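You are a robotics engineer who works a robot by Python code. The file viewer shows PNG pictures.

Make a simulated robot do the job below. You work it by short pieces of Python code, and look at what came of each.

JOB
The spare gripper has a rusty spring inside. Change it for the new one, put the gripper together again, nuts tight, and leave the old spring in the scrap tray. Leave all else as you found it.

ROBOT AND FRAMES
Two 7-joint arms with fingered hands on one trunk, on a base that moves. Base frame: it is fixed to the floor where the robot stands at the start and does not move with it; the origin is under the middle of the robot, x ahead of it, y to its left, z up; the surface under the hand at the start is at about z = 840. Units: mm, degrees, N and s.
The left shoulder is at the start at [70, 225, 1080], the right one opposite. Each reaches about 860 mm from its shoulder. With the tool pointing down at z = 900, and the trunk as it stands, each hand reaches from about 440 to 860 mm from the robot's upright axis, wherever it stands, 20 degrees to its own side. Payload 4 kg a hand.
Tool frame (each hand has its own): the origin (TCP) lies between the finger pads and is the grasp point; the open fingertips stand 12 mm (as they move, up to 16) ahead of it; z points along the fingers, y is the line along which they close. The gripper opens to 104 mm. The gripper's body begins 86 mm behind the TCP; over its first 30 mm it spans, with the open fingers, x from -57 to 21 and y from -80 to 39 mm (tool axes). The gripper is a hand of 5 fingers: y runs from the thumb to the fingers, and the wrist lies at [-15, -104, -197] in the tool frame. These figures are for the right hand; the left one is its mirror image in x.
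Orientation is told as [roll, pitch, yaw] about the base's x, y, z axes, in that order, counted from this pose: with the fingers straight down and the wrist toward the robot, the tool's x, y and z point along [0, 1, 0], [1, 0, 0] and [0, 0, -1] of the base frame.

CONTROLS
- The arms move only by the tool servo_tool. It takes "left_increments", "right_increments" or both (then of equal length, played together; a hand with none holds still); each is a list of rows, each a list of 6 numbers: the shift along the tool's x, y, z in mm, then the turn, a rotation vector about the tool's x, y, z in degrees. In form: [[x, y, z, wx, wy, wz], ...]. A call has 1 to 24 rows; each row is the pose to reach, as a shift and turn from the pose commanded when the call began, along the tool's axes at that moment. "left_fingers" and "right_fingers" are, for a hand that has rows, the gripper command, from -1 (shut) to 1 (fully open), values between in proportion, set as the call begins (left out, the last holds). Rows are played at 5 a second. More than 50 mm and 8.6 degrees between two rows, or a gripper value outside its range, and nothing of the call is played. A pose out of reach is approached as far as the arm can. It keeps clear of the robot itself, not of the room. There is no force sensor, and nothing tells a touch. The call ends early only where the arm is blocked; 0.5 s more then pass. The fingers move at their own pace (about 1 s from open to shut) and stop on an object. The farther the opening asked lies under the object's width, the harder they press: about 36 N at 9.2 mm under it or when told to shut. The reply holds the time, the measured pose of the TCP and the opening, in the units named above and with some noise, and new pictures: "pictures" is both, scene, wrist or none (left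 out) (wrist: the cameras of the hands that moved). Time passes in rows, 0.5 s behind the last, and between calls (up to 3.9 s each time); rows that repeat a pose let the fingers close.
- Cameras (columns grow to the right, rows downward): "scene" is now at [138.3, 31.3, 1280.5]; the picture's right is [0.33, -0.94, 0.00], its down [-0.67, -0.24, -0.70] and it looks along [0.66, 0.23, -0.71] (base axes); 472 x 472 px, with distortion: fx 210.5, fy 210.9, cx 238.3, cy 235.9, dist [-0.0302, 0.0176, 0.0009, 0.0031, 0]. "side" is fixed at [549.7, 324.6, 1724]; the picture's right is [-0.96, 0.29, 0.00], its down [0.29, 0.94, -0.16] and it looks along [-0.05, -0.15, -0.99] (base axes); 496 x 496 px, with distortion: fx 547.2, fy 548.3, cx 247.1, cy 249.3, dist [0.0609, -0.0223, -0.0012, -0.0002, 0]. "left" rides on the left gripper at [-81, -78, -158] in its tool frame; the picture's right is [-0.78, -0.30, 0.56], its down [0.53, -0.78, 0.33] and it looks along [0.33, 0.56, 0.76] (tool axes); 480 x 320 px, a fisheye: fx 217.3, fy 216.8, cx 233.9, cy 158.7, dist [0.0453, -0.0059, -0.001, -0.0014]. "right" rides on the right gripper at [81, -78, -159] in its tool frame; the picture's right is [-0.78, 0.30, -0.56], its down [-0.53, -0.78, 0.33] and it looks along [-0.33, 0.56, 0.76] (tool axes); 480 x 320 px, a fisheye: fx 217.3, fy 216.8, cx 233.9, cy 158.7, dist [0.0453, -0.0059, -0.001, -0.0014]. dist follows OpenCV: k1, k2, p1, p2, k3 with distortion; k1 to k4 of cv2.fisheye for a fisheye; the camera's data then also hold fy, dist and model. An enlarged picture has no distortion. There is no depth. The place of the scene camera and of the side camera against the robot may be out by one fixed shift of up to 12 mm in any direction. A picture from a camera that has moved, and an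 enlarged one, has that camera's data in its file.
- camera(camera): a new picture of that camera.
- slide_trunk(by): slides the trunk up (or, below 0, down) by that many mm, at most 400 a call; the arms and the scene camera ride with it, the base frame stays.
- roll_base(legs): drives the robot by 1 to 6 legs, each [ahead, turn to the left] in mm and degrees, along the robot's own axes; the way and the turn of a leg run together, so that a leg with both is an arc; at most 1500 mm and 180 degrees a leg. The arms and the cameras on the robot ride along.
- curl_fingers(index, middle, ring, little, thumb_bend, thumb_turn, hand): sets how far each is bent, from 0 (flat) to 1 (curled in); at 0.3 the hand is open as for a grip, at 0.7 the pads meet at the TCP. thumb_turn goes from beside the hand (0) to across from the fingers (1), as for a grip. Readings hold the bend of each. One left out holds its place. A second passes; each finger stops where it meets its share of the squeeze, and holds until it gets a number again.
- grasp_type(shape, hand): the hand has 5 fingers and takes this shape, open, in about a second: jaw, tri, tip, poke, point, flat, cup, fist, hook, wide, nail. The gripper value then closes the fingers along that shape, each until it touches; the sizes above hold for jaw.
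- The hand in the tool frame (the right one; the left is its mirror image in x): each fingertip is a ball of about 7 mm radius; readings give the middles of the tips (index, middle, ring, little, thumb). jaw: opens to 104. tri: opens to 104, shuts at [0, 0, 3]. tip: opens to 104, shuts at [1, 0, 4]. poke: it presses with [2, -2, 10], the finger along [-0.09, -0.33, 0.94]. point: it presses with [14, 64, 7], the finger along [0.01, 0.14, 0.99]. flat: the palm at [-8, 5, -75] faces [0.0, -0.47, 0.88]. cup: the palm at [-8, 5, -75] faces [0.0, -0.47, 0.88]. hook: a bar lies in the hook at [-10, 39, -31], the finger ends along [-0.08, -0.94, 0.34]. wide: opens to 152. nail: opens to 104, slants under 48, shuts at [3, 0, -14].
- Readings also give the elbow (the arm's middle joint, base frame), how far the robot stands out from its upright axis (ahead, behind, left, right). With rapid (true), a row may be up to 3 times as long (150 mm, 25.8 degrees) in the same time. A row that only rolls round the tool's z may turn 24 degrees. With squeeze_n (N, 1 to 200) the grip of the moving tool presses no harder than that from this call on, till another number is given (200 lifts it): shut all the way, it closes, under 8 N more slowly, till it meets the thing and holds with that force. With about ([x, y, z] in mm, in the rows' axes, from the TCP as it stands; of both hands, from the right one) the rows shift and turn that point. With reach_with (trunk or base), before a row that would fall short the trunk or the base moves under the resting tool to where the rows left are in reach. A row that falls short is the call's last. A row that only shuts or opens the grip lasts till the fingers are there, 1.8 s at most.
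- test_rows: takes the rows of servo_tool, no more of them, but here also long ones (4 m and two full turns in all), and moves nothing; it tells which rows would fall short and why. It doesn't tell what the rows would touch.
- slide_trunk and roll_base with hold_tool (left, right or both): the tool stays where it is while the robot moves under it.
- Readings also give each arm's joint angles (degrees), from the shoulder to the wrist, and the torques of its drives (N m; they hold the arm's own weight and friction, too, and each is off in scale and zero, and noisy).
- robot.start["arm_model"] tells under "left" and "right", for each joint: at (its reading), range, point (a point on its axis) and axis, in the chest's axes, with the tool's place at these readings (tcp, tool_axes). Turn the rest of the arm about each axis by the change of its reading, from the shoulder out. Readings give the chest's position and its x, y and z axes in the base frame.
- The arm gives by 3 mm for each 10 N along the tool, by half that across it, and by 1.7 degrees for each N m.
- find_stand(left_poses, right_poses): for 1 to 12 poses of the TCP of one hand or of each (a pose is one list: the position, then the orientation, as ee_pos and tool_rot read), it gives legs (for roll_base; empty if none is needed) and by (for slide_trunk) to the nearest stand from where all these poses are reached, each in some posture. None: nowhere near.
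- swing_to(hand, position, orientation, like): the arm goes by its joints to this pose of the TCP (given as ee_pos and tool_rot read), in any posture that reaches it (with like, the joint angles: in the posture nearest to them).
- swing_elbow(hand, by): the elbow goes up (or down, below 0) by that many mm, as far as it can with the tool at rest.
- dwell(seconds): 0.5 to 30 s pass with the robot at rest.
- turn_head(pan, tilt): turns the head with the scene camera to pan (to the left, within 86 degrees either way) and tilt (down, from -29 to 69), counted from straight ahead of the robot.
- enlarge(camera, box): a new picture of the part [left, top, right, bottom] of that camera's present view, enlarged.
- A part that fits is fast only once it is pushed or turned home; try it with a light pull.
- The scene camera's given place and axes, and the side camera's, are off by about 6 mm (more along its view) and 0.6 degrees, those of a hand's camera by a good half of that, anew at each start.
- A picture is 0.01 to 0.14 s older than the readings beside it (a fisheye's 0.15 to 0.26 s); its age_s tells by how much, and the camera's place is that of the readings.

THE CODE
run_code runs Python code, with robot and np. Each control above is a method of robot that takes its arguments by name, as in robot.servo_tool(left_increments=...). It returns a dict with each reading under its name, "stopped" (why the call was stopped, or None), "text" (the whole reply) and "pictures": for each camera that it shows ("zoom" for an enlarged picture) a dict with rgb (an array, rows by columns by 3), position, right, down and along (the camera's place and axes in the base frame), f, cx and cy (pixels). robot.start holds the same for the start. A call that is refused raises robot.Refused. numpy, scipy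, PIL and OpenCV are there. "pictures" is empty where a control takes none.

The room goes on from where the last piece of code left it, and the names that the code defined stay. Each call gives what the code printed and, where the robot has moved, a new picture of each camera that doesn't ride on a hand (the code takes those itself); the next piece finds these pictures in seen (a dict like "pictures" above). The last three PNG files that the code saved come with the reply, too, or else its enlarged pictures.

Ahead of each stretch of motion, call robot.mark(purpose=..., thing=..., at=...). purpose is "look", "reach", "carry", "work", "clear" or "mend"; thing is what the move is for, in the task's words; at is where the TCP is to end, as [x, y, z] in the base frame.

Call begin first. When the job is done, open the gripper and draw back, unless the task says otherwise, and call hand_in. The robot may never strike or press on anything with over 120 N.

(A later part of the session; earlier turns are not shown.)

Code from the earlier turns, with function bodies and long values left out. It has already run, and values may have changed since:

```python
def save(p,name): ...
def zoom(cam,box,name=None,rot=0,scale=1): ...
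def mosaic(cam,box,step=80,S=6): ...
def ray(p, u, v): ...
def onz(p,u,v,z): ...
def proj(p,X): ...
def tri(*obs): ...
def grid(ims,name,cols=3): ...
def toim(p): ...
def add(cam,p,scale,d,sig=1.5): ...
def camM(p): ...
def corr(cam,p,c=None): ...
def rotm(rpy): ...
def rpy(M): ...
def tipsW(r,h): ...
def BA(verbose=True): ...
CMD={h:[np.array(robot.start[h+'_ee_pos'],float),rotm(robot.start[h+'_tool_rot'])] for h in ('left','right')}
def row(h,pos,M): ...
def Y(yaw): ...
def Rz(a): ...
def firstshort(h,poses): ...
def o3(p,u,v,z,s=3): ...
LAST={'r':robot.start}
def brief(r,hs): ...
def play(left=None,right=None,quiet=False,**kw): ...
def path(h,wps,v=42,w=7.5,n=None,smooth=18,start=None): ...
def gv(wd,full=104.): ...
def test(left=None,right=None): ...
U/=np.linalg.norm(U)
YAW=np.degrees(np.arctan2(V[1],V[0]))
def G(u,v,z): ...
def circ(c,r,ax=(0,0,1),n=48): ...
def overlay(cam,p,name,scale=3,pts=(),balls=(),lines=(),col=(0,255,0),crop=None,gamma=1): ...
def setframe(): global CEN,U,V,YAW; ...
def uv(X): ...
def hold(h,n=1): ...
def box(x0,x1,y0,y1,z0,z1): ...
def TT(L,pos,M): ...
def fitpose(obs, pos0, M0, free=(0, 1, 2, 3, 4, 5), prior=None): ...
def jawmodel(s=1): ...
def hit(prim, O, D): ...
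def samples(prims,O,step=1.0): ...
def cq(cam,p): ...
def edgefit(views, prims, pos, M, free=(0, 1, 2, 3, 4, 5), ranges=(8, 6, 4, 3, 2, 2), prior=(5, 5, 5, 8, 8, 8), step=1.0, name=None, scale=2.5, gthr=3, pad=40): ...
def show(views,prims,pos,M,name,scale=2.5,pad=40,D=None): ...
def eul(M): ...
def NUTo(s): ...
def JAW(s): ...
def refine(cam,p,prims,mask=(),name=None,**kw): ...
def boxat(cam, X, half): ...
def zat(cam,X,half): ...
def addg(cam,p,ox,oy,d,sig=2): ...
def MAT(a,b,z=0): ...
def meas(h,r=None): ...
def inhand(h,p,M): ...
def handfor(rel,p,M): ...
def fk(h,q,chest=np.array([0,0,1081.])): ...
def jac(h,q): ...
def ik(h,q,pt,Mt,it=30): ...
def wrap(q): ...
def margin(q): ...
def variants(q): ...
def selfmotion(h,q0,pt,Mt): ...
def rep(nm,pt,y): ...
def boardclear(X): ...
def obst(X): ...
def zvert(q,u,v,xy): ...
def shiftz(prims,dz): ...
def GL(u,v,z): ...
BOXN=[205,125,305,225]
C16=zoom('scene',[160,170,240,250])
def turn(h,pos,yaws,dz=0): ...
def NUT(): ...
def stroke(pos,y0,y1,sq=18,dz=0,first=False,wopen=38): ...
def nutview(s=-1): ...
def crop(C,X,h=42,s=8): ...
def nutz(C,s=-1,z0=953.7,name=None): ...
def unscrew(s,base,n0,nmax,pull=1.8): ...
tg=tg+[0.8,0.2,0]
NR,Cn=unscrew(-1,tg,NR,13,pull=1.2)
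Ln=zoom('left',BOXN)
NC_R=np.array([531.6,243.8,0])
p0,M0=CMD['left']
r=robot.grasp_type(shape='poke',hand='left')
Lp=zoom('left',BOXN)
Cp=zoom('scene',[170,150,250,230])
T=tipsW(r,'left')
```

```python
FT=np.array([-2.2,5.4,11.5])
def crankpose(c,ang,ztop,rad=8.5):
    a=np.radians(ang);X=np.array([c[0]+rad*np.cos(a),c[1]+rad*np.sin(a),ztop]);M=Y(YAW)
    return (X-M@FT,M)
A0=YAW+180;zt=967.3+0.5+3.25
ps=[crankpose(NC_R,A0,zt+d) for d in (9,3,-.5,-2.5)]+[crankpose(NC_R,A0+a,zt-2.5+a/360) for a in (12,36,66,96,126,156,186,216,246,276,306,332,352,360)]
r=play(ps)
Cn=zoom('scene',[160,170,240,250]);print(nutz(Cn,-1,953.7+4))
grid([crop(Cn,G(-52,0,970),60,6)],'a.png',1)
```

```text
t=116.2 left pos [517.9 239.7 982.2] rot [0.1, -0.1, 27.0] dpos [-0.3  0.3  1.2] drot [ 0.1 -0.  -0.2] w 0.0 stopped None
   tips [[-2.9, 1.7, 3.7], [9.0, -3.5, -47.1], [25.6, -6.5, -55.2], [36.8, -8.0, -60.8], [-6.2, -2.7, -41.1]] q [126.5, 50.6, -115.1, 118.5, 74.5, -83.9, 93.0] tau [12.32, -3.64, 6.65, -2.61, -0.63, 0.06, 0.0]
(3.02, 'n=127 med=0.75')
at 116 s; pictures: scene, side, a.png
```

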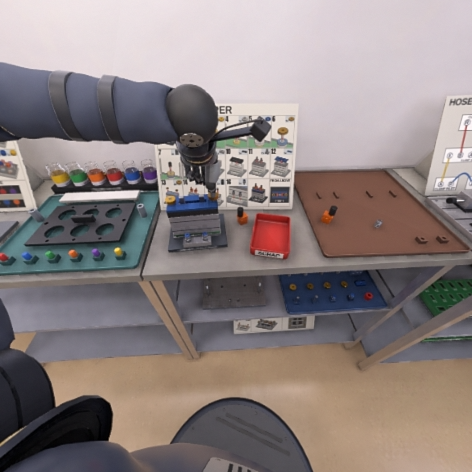

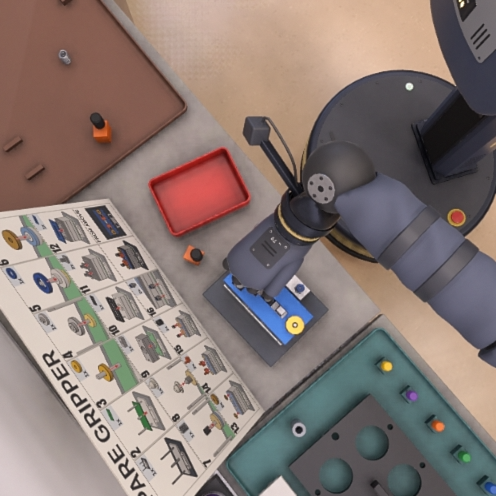

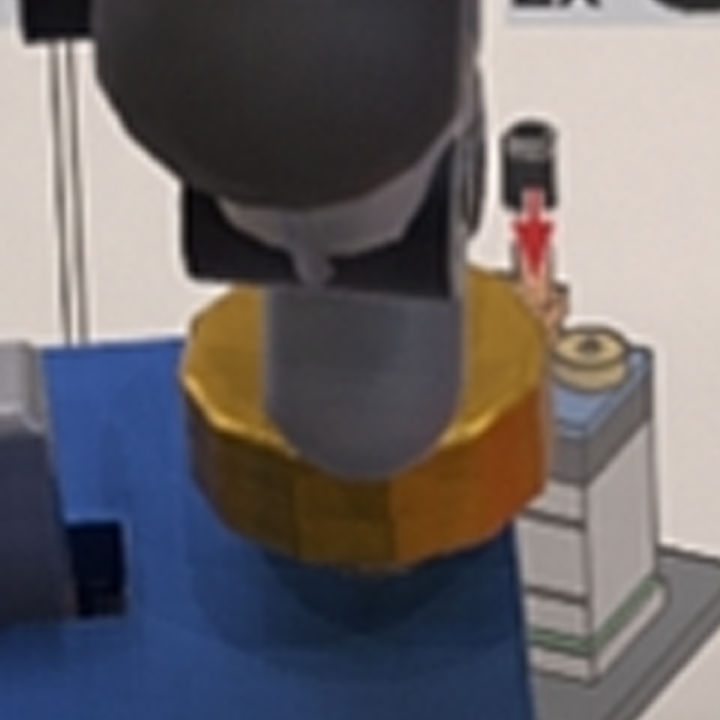

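```python
FT=np.array([-2.7,2.0,10.7])
PR=3.2
ps=[crankpose(NC_R,A0,zt-d) for d in (0,PR)]+[crankpose(NC_R,A0+a,zt-PR+a/360) for a in (12,36,66,96,126,156,186,216,246,276,306,332,352,360)]
r=play(ps)
Cn=zoom('scene',[160,170,240,250]);print(nutz(Cn,-1,953.7+4))
grid([crop(Cn,G(-52,0,970),60,6)],'a.png',1)
```

```text
t=119.8 left pos [521.4 245.1 981.4] rot [-0.1, -0.3, 27.4] dpos [0.4 3.7 1.9] drot [ 0.  -0.3  0.2] w 0.0 stopped None
   tips [[-1.1, 7.0, 4.9], [9.0, -3.5, -47.1], [25.6, -6.5, -55.2], [36.8, -8.0, -60.8], [-6.2, -2.7, -41.1]] q [127.2, 50.6, -116.0, 117.8, 74.5, -83.5, 92.4] tau [9.31, -4.86, 5.72, -0.78, 0.63, 1.26, 0.03]
(3.31, 'n=129 med=0.51')
at 120 s; pictures: scene, side, a.png
```

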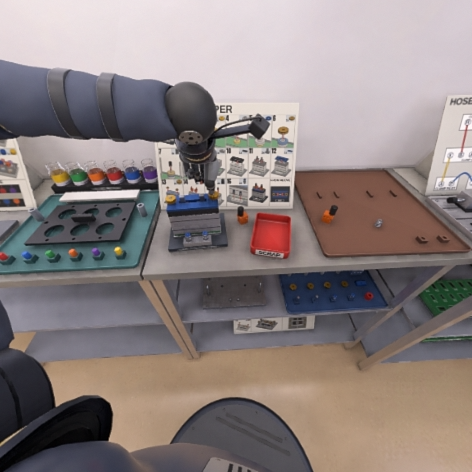

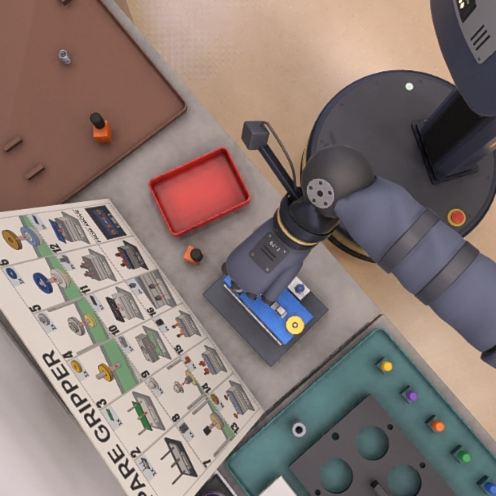

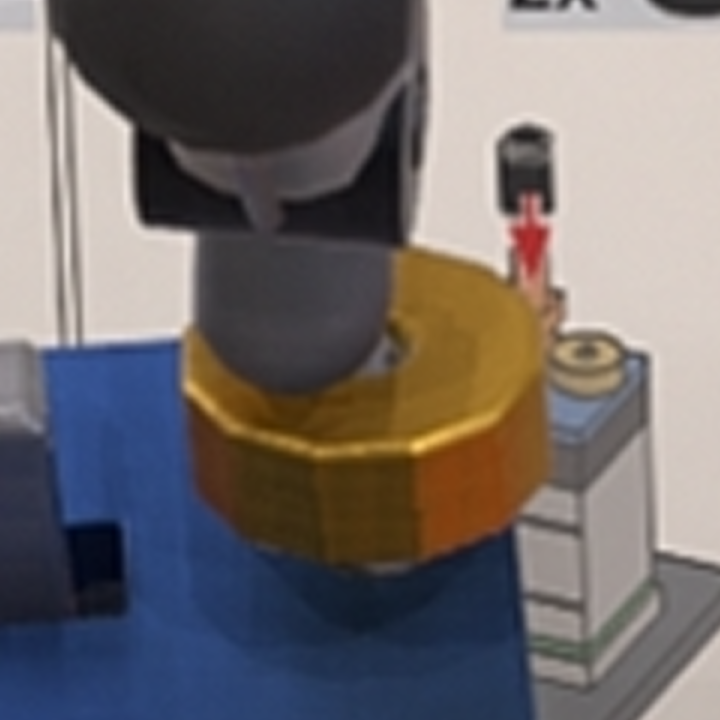

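```python
robot.mark(purpose='work',thing='right nut: unscrew',at=[float(x) for x in NC_R+[0,0,970.3]])
p0,M0=CMD['left']
r=play([(p0+[0,2,4],M0),(p0+[3,2,10],M0),(NC_R+[-3,0,994],M0)],quiet=True)
r=robot.grasp_type(shape='tip',hand='left');LAST['r']=r
YA,YB=-22,80;DS=(YB-YA)/360
def stroke(pos,y0,y1,sq=18,dz=0,first=False,wopen=36,quiet=True):
    pos=np.array(pos,float)
    fr=np.array([.15,.38,.61,.84,1.])
    if not first:
        yc=rpy(CMD['left'][1])[2];pc=CMD['left'][0].copy()
        ps=hold('left',1)+[(pc+(pos-pc)*min(1,f*1.3),Y(yc+(y0-yc)*f)) for f in fr]
        play(ps,left_fingers=gv(wopen),quiet=True)
    ps=hold('left',1)+[(pos+[0,0,dz*f],Y(y0+(y1-y0)*f)) for f in fr]
    return play(ps,left_fingers=-1,squeeze_n=sq,quiet=quiet)
NBR=NC_R+[0,0,967.0]
rise=3.3
r=play(path('left',[(NBR+[0,0,rise+16],YA+12),(NBR+[0,0,rise],YA)],v=10,w=8),left_fingers=gv(38))
def unscrew(s,base,rise,nmax,pull=1.2,first=False):
    for k in range(nmax):
        r=stroke(base+[0,0,rise],YA,YB,dz=DS+pull,first=first and k==0)
        C=zoom('scene',[160,170,240,250]);z=nutz(C,s,953.7+rise+DS+.4)
        print(f"t {r['time_s']} rise {z} d {(np.array(r['left_ee_pos'])-CMD['left'][0]).round(1)} w {r['left_grip_width']} {r['left_fingertips'][0]} {r['left_fingertips'][4]}")
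        exp=rise+DS;rise=.5*(z[0]+exp)
        if abs(z[0]-exp)>.5: print('JUMP');rise=z[0];break
    return rise,C
rise,Cn=unscrew(-1,NBR,rise,7,first=True)
Ln=zoom('left',BOXN)
grid([crop(Cn,G(-52,0,965)),toim(Ln).resize((672,672))],'a.png',2)
```

```text
t=123.6 left pos [532.1 244.  970.4] rot [0.0, 0.2, -22.0] dpos [0.5 0.2 0.1] drot [ 0.1  0.2 -0. ] w 37.6 stopped None
   tips [[-0.2, 26.8, 4.7], [9.0, -3.5, -47.1], [25.6, -6.5, -55.2], [36.3, -7.8, -62.3], [-0.1, -27.0, 3.0]] q [120.8, 63.2, -111.4, 112.9, 87.3, -57.9, 30.2] tau [11.84, -3.89, 7.72, -1.95, -0.28, 0.75, 0.02]
t 126.2 rise (3.48, 'n=117 med=0.50') d [ 1.3  0.1 -0.9] w 19.7 [-0.8, 16.7, 4.6] [-2.4, -16.8, 2.8]
t 131.2 rise (3.71, 'n=103 med=0.50') d [ 1.9  2.  -1.1] w 17.6 [-0.2, 16.0, 4.2] [0.2, -18.0, 2.6]
t 136.3 rise (4.97, 'n=104 med=0.84') d [ 0.7 -0.9 -0. ] w 20.5 [1.0, 16.9, 4.4] [-0.3, -17.2, 2.3]
JUMP
at 136 s; pictures: scene, side, a.png
```

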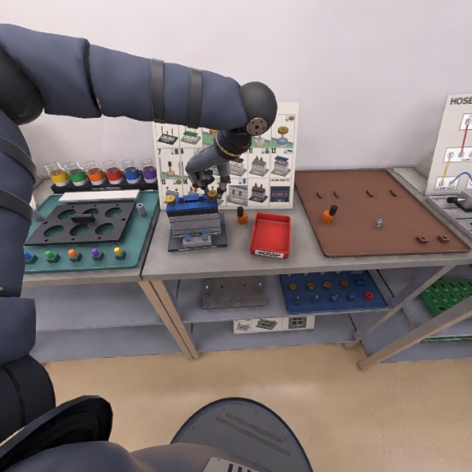

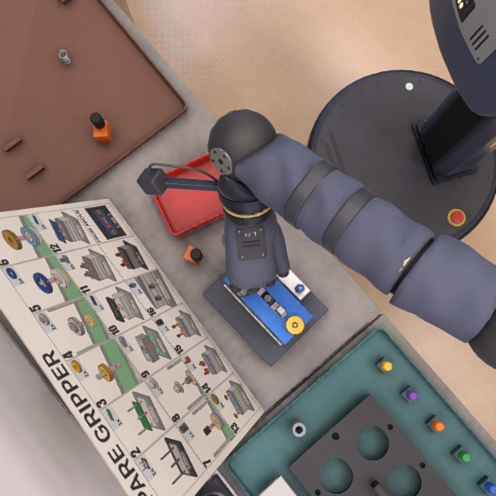

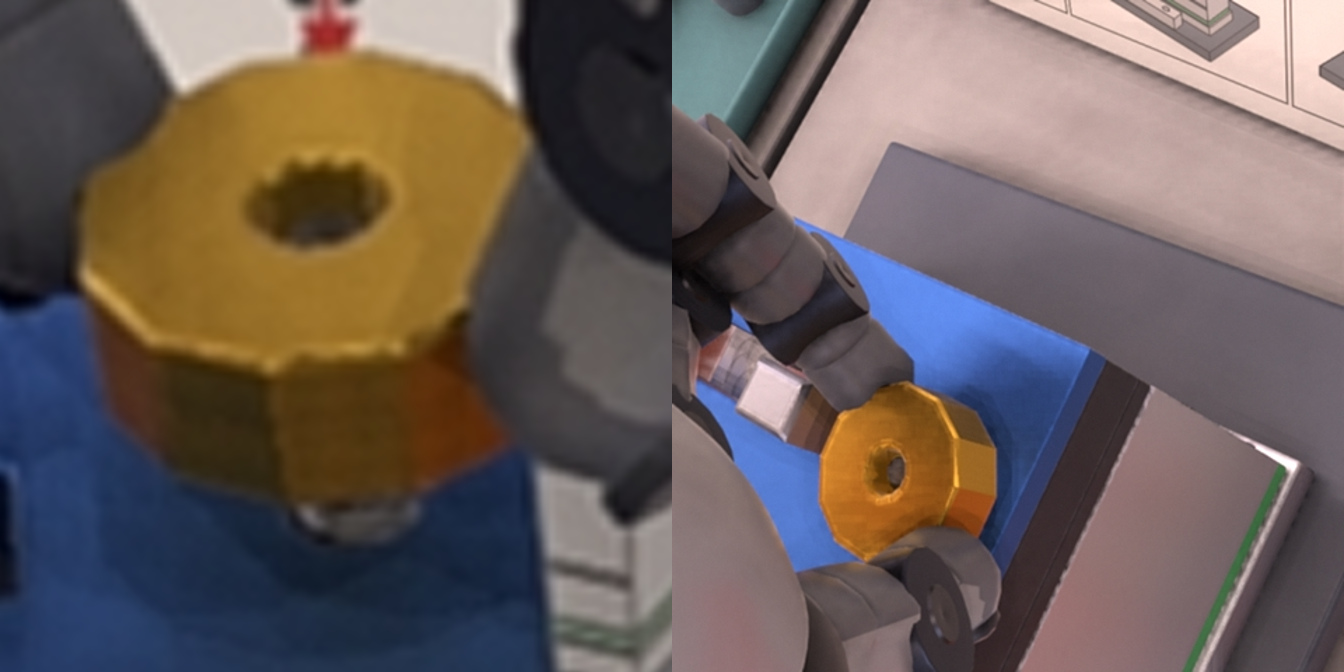

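```python
p0,M0=CMD['left']
robot.mark(purpose='carry',thing='right nut to the mat',at=[float(x) for x in MAT(45,100,13)])
r=play([(p0+[0,0,d],M0) for d in (3,8,15,22,26,27)])
Cn=zoom('scene',[175,165,235,225]);Ln=zoom('left',BOXN)
Rn=zat('right',p0+[0,0,20],25)
grid([toim(x).resize((800,800)) for x in (Cn,Ln,Rn)],'a.png',2)
```

```text
t=137.9 left pos [ 531.8  243.3 1000. ] rot [-0.1, -0.1, 80.3] dpos [ 0.2 -0.5  0.8] drot [ 0.1 -0.1  0.3] w 22.0 stopped None
   tips [[-0.7, 16.8, 4.2], [9.2, -3.7, -58.8], [24.8, -5.2, -65.8], [36.7, -5.5, -71.5], [-1.5, -17.9, 0.6]] q [127.8, 31.1, -121.2, 97.6, 94.5, -104.5, 133.9] tau [15.47, -2.38, 6.13, -3.27, -0.58, -0.53, -0.01]
at 138 s; pictures: scene, side, a.png
```

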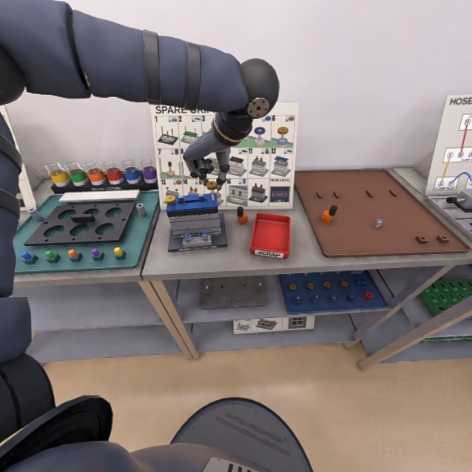

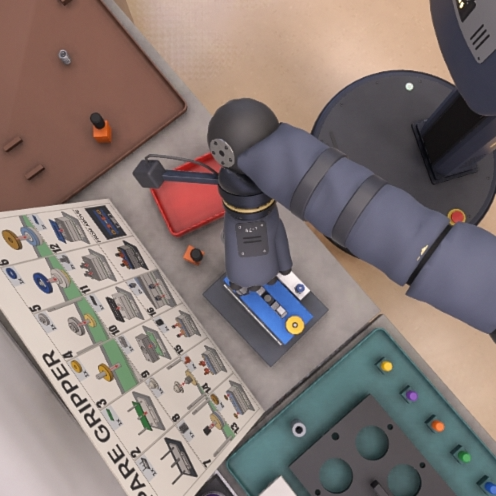

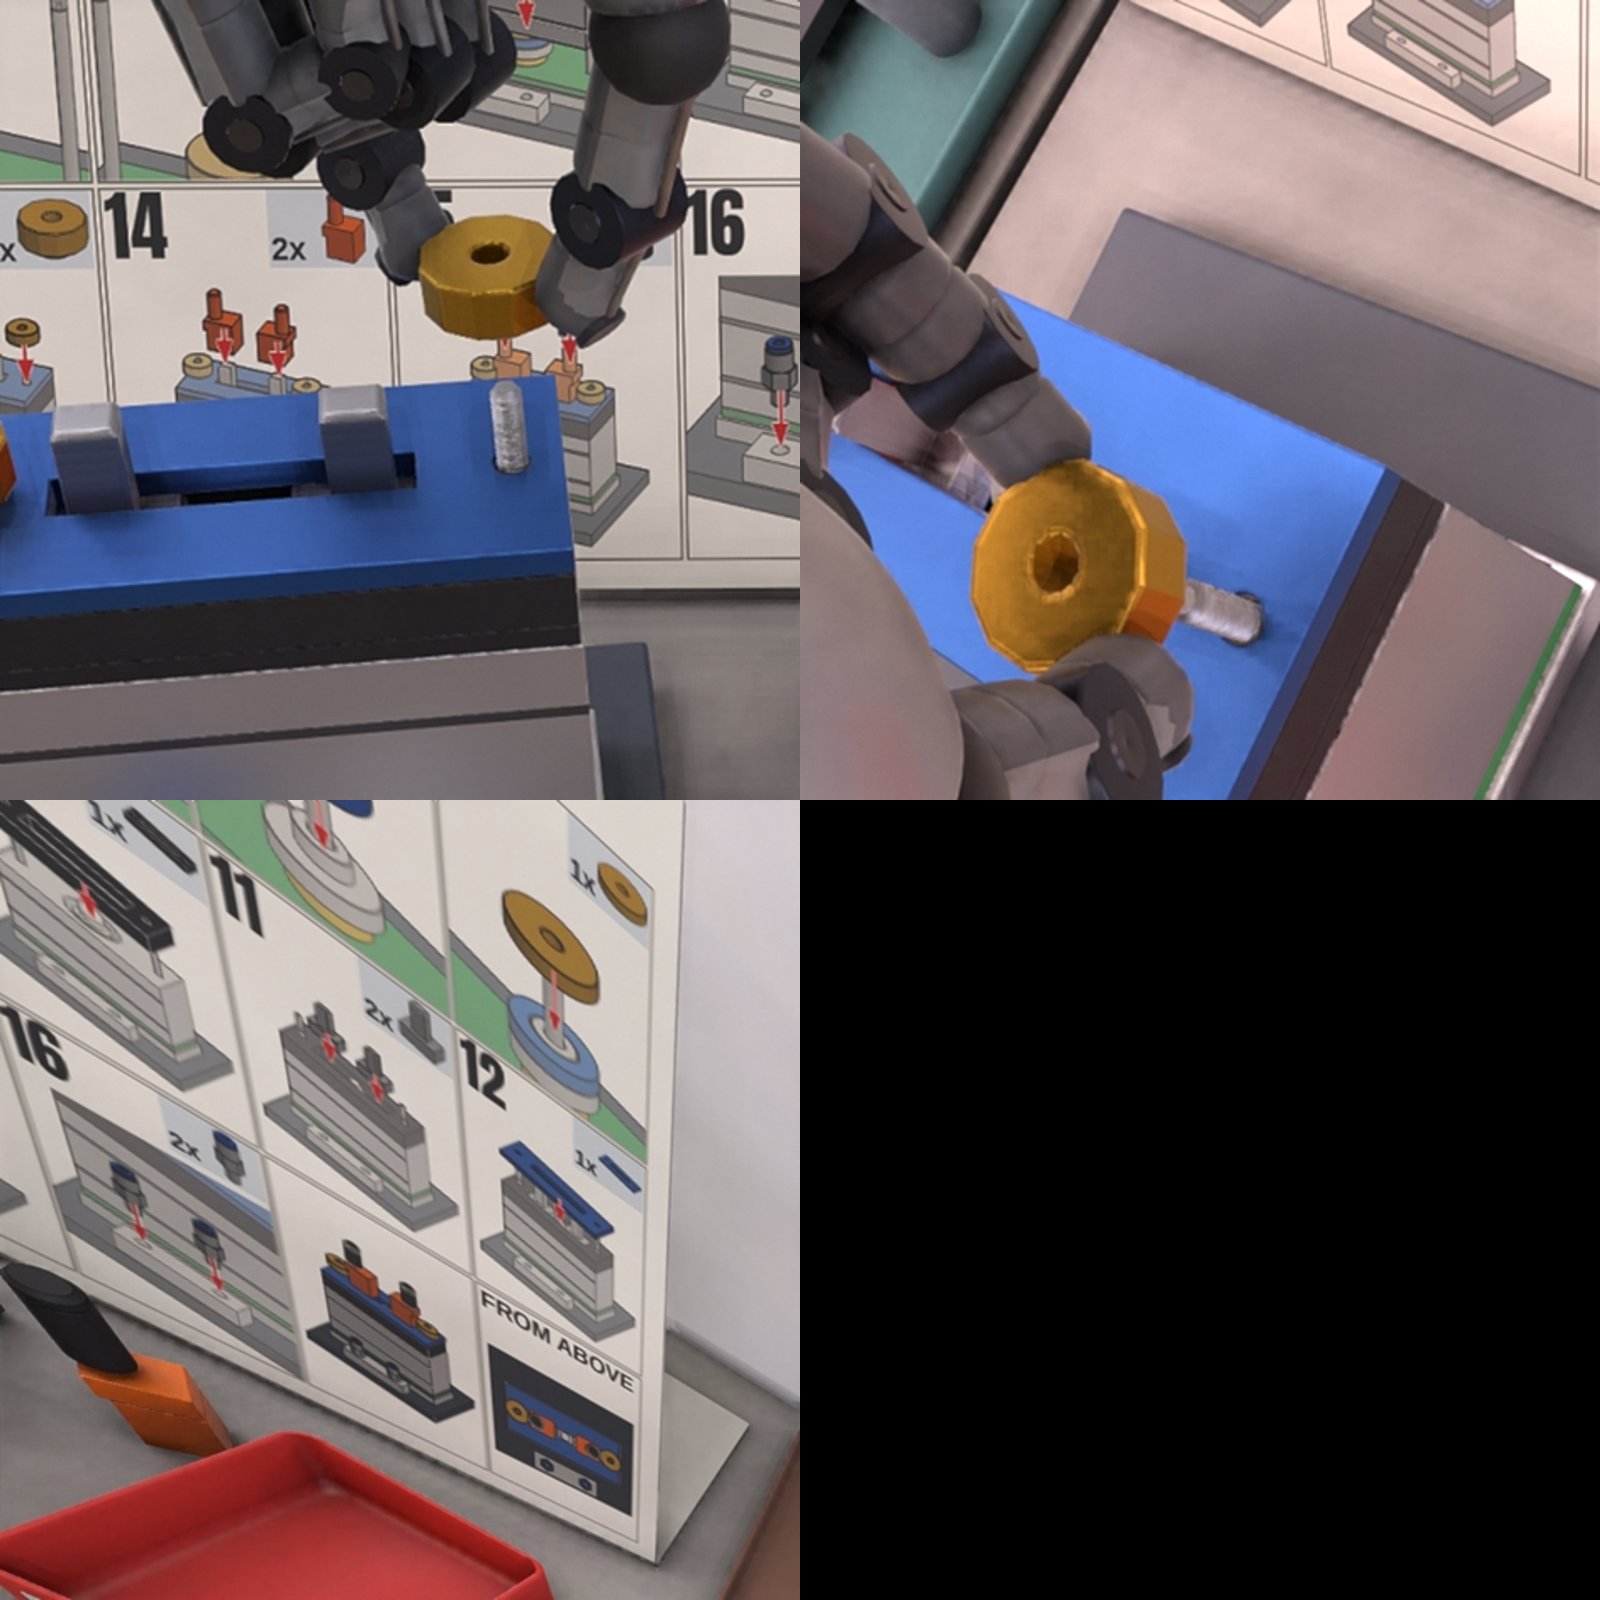

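```python
pn,Mn,i=edgefit([('left',Ln),('scene',Cn)],[('c',0,0,12.8,-9.3,0),('c',0,0,3.4,-9.3,0,'t')],meas('left')[0]+[0,0,0.5],np.eye(3),free=(0,1,2,3,4),ranges=(10,8,6,4,3,2),name='b.png');print(pn.round(1),eul(Mn),i,inhand('left',pn,Mn)[0])
SL_NR=np.array([522,167,842.])
tg=SL_NR+[0,0,13.5];yy=45
pl=path('left',[(np.array([528,205,1000]),66),(np.r_[tg[:2]+[0,-2],945],yy),(tg+[0,0,25],yy),(tg+[0,0,2],yy)],v=36)+[(tg,Y(yy))]
t=test(pl);print(np.array([p for p,_ in pl]).round(0));assert 'every row' in t
robot.mark(purpose='carry',thing='right nut to the table beside the stand',at=[float(x) for x in tg])
r=play(pl)
Cn=zat('scene',tg,20);Ln=zoom('left',BOXN)
grid([toim(x).resize((800,800)) for x in (Cn,Ln)],'a.png',2)
```

```text
[532.1 244.7 998.3] [-2.7 -0.7  0. ] n=267 med=0.65 [-0.04943033  1.40865967  1.70336921]
10 every row is in reach
[[ 531.  238. 1000.]
 [ 530.  221. 1000.]
 [ 528.  201.  999.]
 [ 525.  186.  989.]
 [ 523.  171.  969.]
 [ 522.  165.  933.]
 [ 522.  167.  895.]
 [ 522.  167.  867.]
 [ 522.  167.  858.]
 [ 522.  167.  856.]]
t=140.2 left pos [522.3 167.4 856.5] rot [0.0, 0.1, 45.0] dpos [0.3 0.4 1. ] drot [-0.1  0.1 -0. ] w 19.5 stopped None
   tips [[-0.4, 17.3, 4.4], [9.2, -3.7, -58.8], [24.8, -5.2, -65.8], [36.7, -5.5, -71.5], [-0.9, -17.9, 2.1]] q [114.6, 28.2, -124.1, 113.0, 71.5, -84.0, 129.6] tau [15.44, -0.13, 6.13, -1.49, -0.68, -0.5, 0.07]
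at 140 s; pictures: scene, side, b.png, a.png
```

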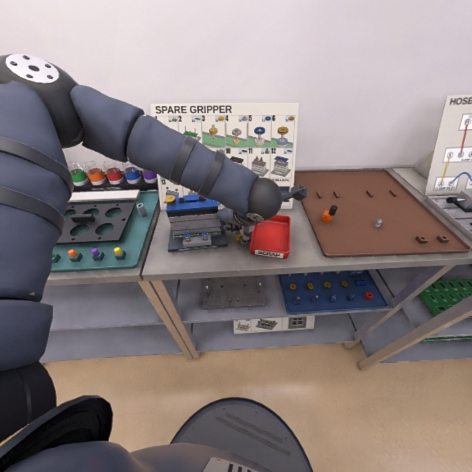

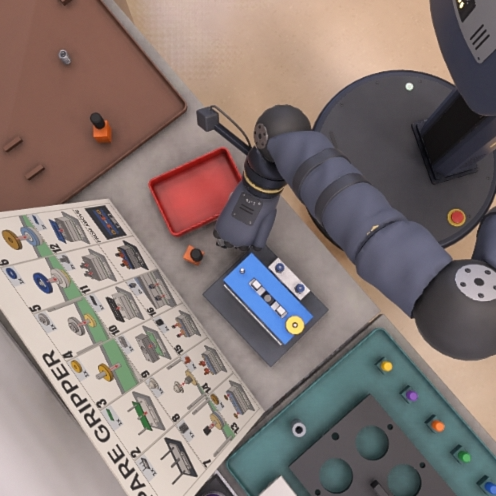

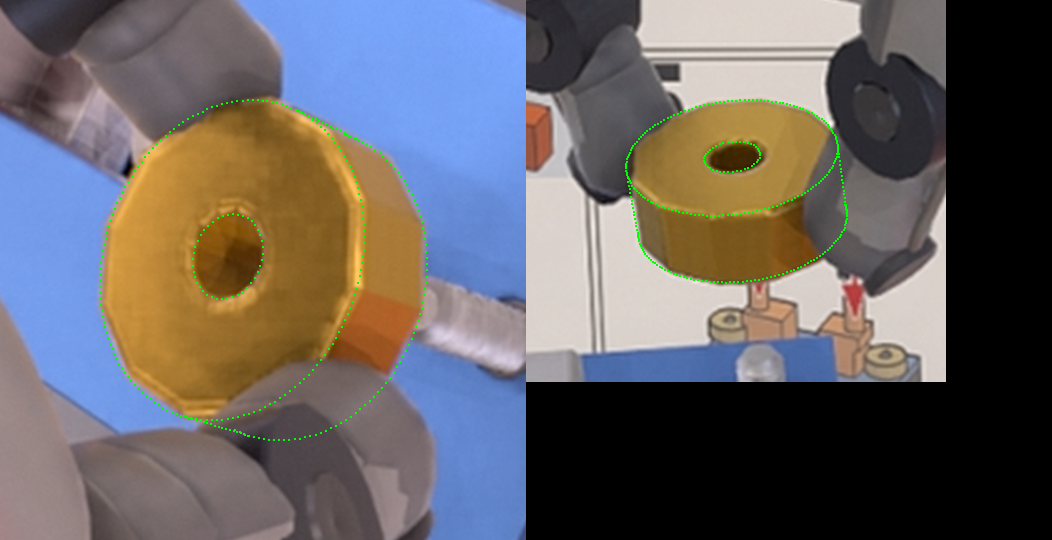

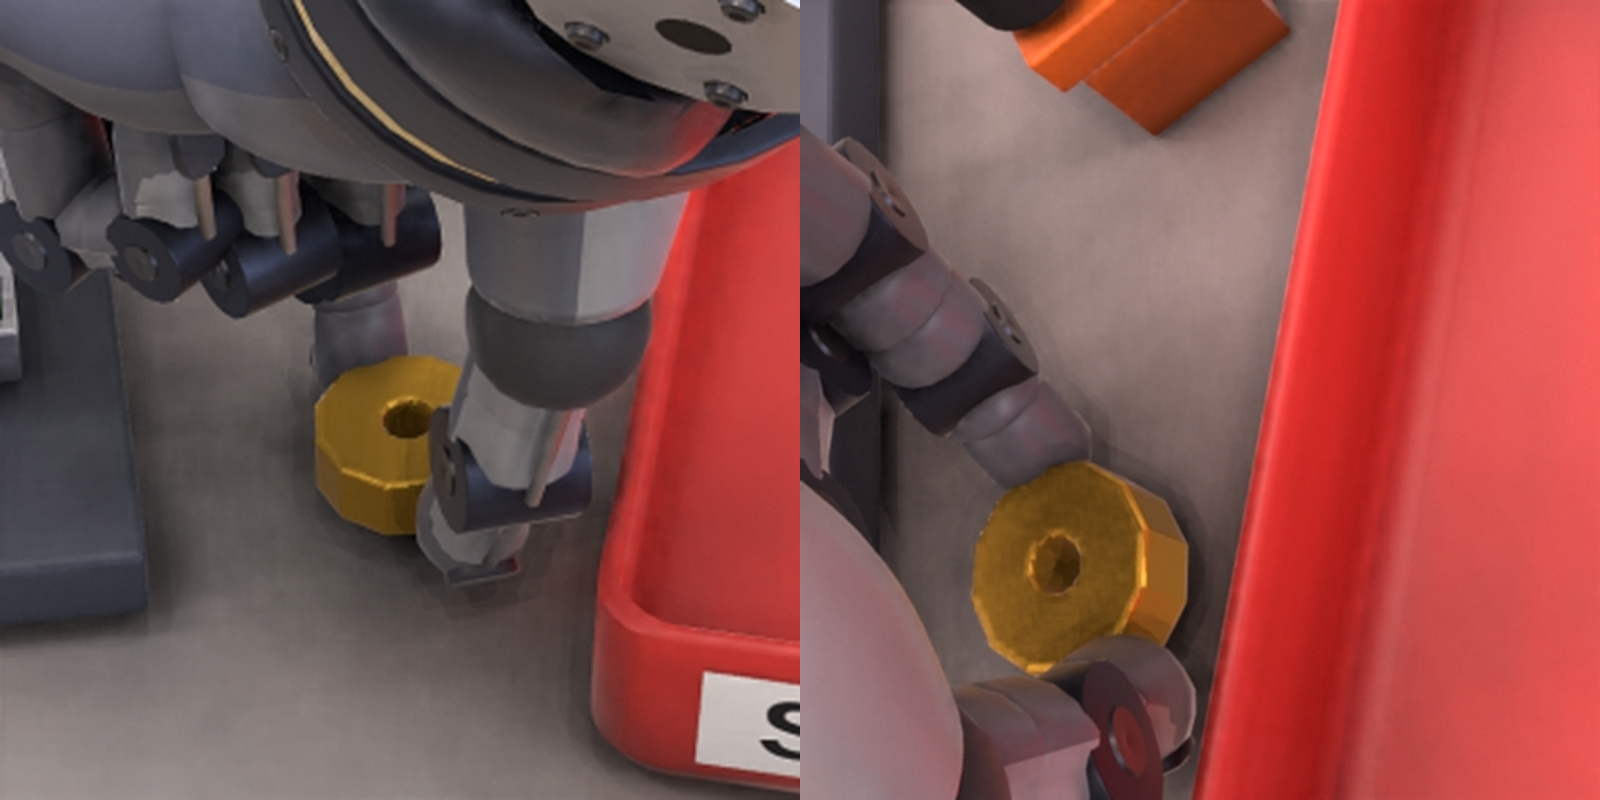

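```python
p0,M0=CMD['left']
r=play([(p0-[0,0,d],M0) for d in (1.5,2,2)])
robot.mark(purpose='clear',thing='right nut',at=[522.,167.,950.])
r=play(hold('left',1),left_fingers=gv(34))
Cn=zat('scene',tg,20);Ln=zoom('left',BOXN)
NUTT=[('c',0,0,12.8,-9.3,0),('c',0,0,3.4,-9.3,0,'t')]
pn,Mn,i=edgefit([('left',Ln),('scene',Cn)],NUTT,tg-[0,0,2],np.eye(3),free=(0,1,2,3,4),ranges=(10,8,6,4,3,2),name='b.png');print(pn.round(1),eul(Mn),i,inhand('left',pn,Mn)[0])
```

```text
t=140.9 left pos [522.  165.8 854. ] rot [-0.1, -0.1, 45.0] dpos [ 0.  -1.2  0.5] drot [-0.  -0.1 -0. ] w 19.5 stopped None
   tips [[-0.4, 17.3, 4.4], [9.2, -3.7, -58.8], [24.8, -5.2, -65.8], [36.7, -5.5, -71.5], [-0.9, -17.9, 2.1]] q [114.3, 28.1, -124.2, 112.7, 71.2, -83.9, 129.6] tau [15.25, -0.78, 5.81, -1.91, -0.56, -0.43, 0.01]
t=142.4 left pos [521.9 165.8 854. ] rot [-0.1, -0.1, 45.0] dpos [-0.1 -1.2  0.5] drot [-0.  -0.1 -0. ] w 32.0 stopped None
   tips [[0.0, 24.3, 5.1], [9.5, -4.1, -48.3], [25.4, -7.5, -57.9], [36.1, -7.2, -61.7], [0.3, -24.6, 3.0]] q [114.3, 28.1, -124.2, 112.8, 71.2, -83.9, 129.6] tau [15.28, -0.23, 5.96, -2.0, -0.56, -0.44, 0.01]
[521.4 167.2 854.1] [-2.4  1.7 -0. ] n=263 med=0.67 [ 1.33993334  0.58070693 -0.06145871]
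at 142 s; pictures: scene, side, b.png
```

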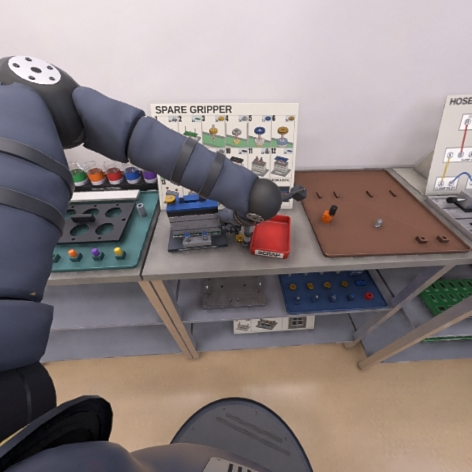

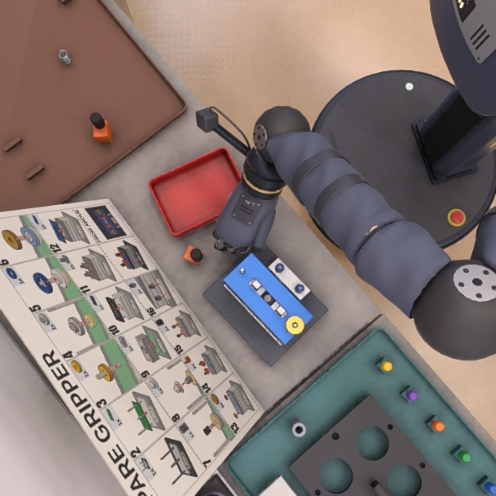

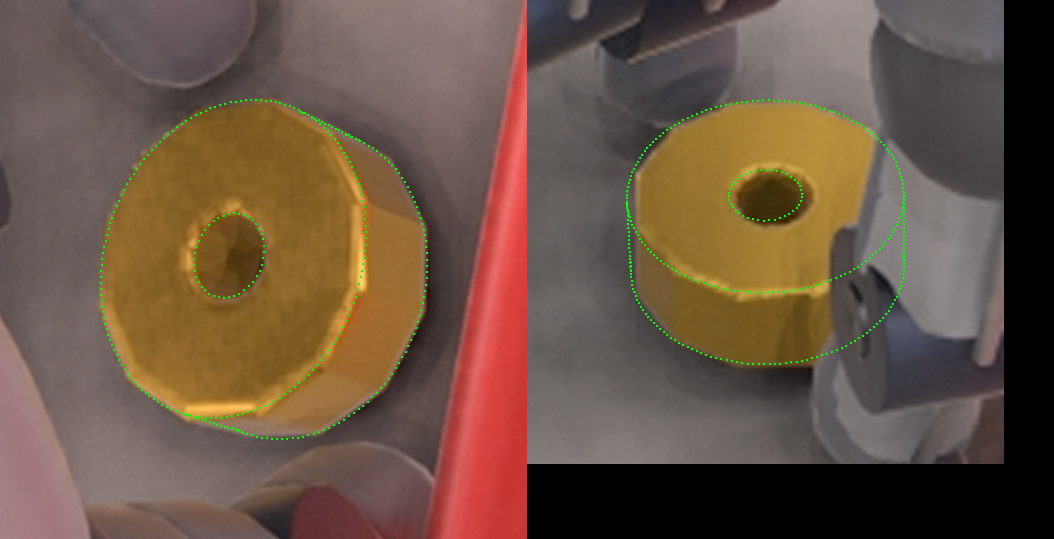

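```python
NR_POS=pn.copy();NR_put=[CMD['left'][0].copy(),CMD['left'][1].copy()]
NC_L=NC_R+104*U+[0,0.3,0]
tg=NC_L+[0,0,967.0]
p0,M0=CMD['left']
pl=path('left',[(p0+[0,0,60],45),(p0+[-3,15,135],38),(np.array([505,270,1010]),10),(tg+[2,-6,36],-15),(tg+[0,0,18],-17),(tg+[0,0,1.5],-17)],v=44)+[(tg,Y(-17))]
t=test(pl);print(np.array([np.r_[p,rpy(M)[2]] for p,M in pl]).round(0));assert 'every row' in t
robot.mark(purpose='reach',thing='left nut',at=[float(x) for x in tg])
r=play(pl[:4],quiet=True) if False else None
r=play(pl,left_fingers=gv(37.5))
Ln=zoom('left',BOXN);Cn=zoom('scene',[150,170,230,250])
pn,Mn,i=edgefit([('left',Ln)],NUTT,tg+[0,0,.5],np.eye(3),free=(0,1),ranges=(10,8,6,4,3,2),name='b.png');print(pn.round(1),i,inhand('left',pn,Mn)[0])
save(Cn,'a.png')
```

```text
14 every row is in reach
[[ 5.220e+02  1.670e+02  8.650e+02  4.500e+01]
 [ 5.220e+02  1.670e+02  8.980e+02  4.500e+01]
 [ 5.220e+02  1.690e+02  9.420e+02  4.400e+01]
 [ 5.190e+02  1.790e+02  9.850e+02  3.900e+01]
 [ 5.160e+02  2.010e+02  9.990e+02  3.200e+01]
 [ 5.130e+02  2.260e+02  1.005e+03  2.400e+01]
 [ 5.090e+02  2.510e+02  1.009e+03  1.600e+01]
 [ 5.040e+02  2.730e+02  1.010e+03  9.000e+00]
 [ 4.990e+02  2.920e+02  1.009e+03  1.000e+00]
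 [ 4.940e+02  3.090e+02  1.008e+03 -6.000e+00]
 [ 4.870e+02  3.270e+02  1.004e+03 -1.400e+01]
 [ 4.840e+02  3.370e+02  9.800e+02 -1.700e+01]
 [ 4.840e+02  3.370e+02  9.680e+02 -1.700e+01]
 [ 4.840e+02  3.370e+02  9.670e+02 -1.700e+01]]
t=145.7 left pos [484.8 336.8 968.3] rot [0.0, 0.0, -17.0] dpos [0.7 0.2 1.3] drot [0. 0. 0.] w 38.1 stopped None
   tips [[-0.1, 25.1, 4.6], [9.4, -4.7, -47.5], [24.8, -6.8, -56.0], [36.1, -7.2, -61.7], [0.8, -27.0, 3.3]] q [128.3, 80.8, -115.6, 117.6, 88.1, -63.3, 21.4] tau [8.15, -6.91, 7.29, -1.57, -0.25, 0.83, 0.04]
[483.8 337.6 967.5] n=138 med=0.70 [ 0.45057184 -1.14672118  0.8       ]
at 146 s; pictures: scene, side, b.png, a.png
```

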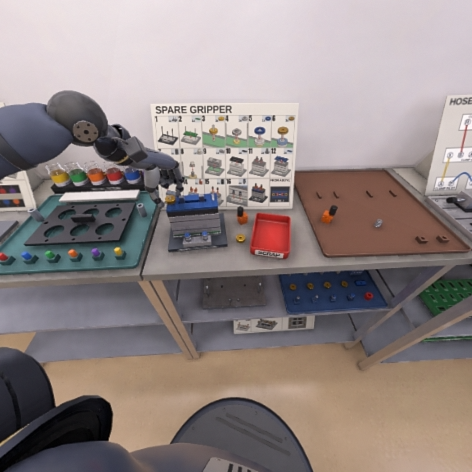

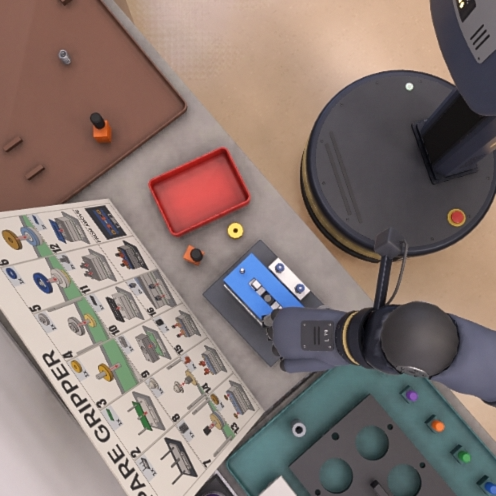

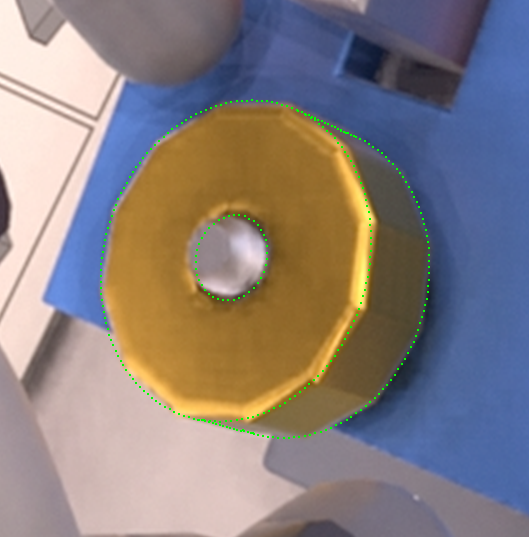

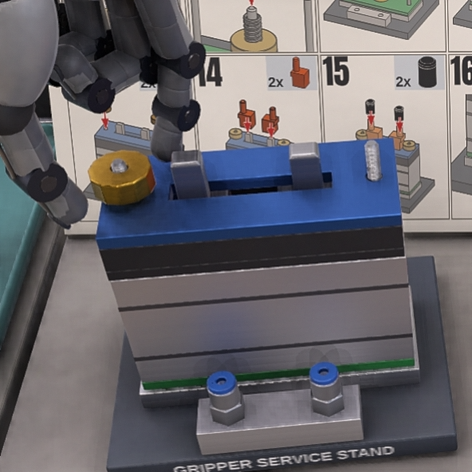

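```python
NBL=NC_L+[0,0.3,966.7]
t=test([(NBL,Y(y)) for y in (-22,0,20,40,60,80)]);assert 'every row' in t
robot.mark(purpose='work',thing='left nut: unscrew',at=[float(x) for x in NBL+[0,0,4]])
r=play(hold('left',1)+[(NBL+[0,0,.3*a/97],Y(-17+a)) for a in (5,15,32,53,74,90,97)],left_fingers=-1,squeeze_n=30)
def unscrew(s,base,rise,nmax,pull=1.2,first=False):
    for k in range(nmax):
        r=stroke(base+[0,0,rise],YA,YB,dz=DS+pull,first=first and k==0)
        C=zoom('scene',[150,170,230,250]);z=nutz(C,s,953.7+rise+DS+.3)
        print(f"t {r['time_s']} rise {z} d {(np.array(r['left_ee_pos'])-CMD['left'][0]).round(1)} w {r['left_grip_width']} {r['left_fingertips'][0]} {r['left_fingertips'][4]}")
        exp=rise+DS;rise=.5*(z[0]+exp)
        if abs(z[0]-exp)>.5: print('JUMP');rise=z[0];break
    return rise,C
Cn=zoom('scene',[150,170,230,250]);print(nutz(Cn,1,954))
rise,Cn=unscrew(1,NBL,.27,5,pull=0)
Ln=zoom('left',BOXN)
grid([crop(Cn,G(52,0,965)),toim(Ln).resize((672,672))],'a.png',2)
```

```text
6 every row is in reach
t=148.8 left pos [484.9 337.4 966.5] rot [-0.2, -0.2, 80.2] dpos [ 0.8  0.5 -0.5] drot [ 0.2 -0.2  0.2] w 19.3 stopped None
   tips [[-1.0, 17.8, 3.8], [7.9, -2.2, -59.2], [24.9, -4.9, -65.9], [37.0, -4.8, -71.3], [1.4, -16.1, 1.9]] q [126.1, 51.3, -119.9, 112.2, 82.7, -107.3, 131.7] tau [11.04, -4.08, 5.64, -1.7, 0.2, -0.46, -0.15]
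(0.43, 'n=72 med=0.51')
t 154.1 rise (0.77, 'n=91 med=0.74') d [ 1.   0.4 -0.6] w 22.6 [0.1, 16.8, 4.6] [-1.0, -17.9, 1.6]
t 159.1 rise (1.07, 'n=84 med=0.54') d [ 1.1  0.9 -0.3] w 19.6 [0.3, 17.4, 4.2] [-0.7, -17.5, 3.5]
t 164.1 rise (1.18, 'n=75 med=0.58') d [-1.   0.3 -0.7] w 18.3 [-3.3, 17.2, 4.1] [-0.8, -17.1, 1.8]
t 169.3 rise (1.45, 'n=76 med=0.79') d [-0.9  1.1 -0.1] w 21.0 [-3.6, 16.1, 4.5] [-1.3, -17.2, 2.0]
t 174.5 rise (1.76, 'n=87 med=0.52') d [ 2.2  1.1 -0.8] w 17.4 [0.2, 16.3, 3.3] [-1.5, -17.7, 3.1]
at 174 s; pictures: scene, side, a.png
```

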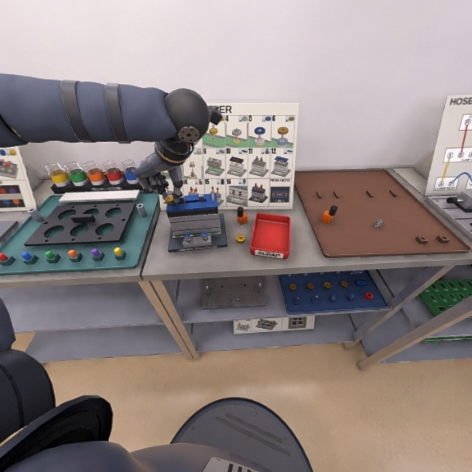

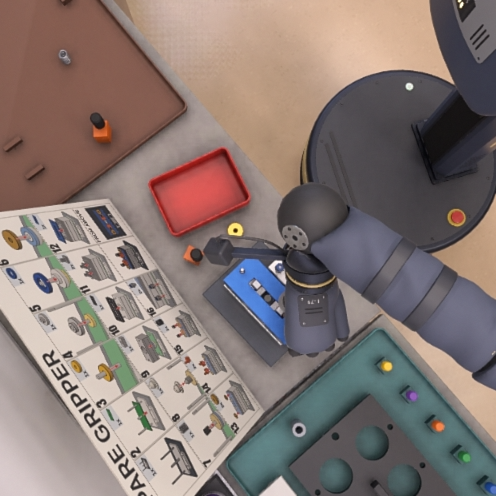

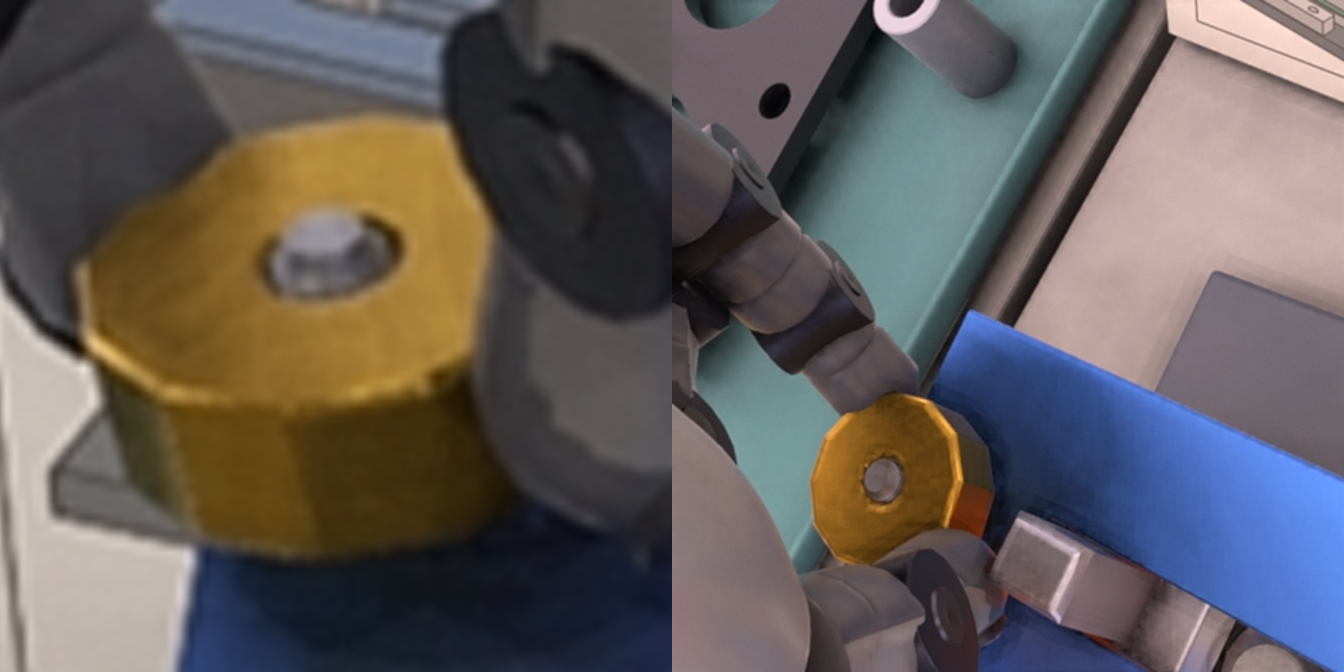

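```python
YA,YB=-24,78
rise,Cn=unscrew(1,NBL,1.69,6,pull=0)
rise,Cn=unscrew(1,NBL,rise,4,pull=1.3)
Ln=zoom('left',BOXN)
grid([crop(Cn,G(52,0,965)),toim(Ln).resize((672,672))],'a.png',2)
```

```text
t 179.3 rise (1.62, 'n=83 med=0.80') d [ 1.   0.7 -0.4] w 17.6 [-5.2, 15.1, 3.9] [-0.4, -16.8, 3.6]
t 184.1 rise (2.04, 'n=86 med=0.70') d [ 0.5 -0.3 -0.4] w 22.5 [-1.5, 17.0, 4.3] [-0.8, -17.1, 2.4]
t 189.1 rise (1.83, 'n=103 med=0.65') d [ 2.7 -0.7 -0.2] w 18.6 [0.3, 16.0, 3.8] [-6.1, -17.2, 2.5]
JUMP
t 194.2 rise (2.4, 'n=95 med=0.75') d [ 1.   0.7 -2.2] w 18.1 [-0.5, 16.7, 4.1] [-1.7, -17.2, 2.5]
t 199.2 rise (2.52, 'n=98 med=0.75') d [ 1.1  0.7 -2.3] w 22.8 [-1.2, 16.8, 4.0] [-0.1, -17.9, 3.6]
t 204.4 rise (2.95, 'n=104 med=0.76') d [ 2.   0.3 -0. ] w 22.0 [-1.4, 17.5, 3.6] [-1.4, -17.8, 3.1]
t 209.4 rise (3.29, 'n=95 med=0.91') d [ 0.6 -0.3 -0.4] w 20.7 [-1.6, 16.9, 4.2] [0.2, -17.0, 3.2]
at 209 s; pictures: scene, side, a.png
```

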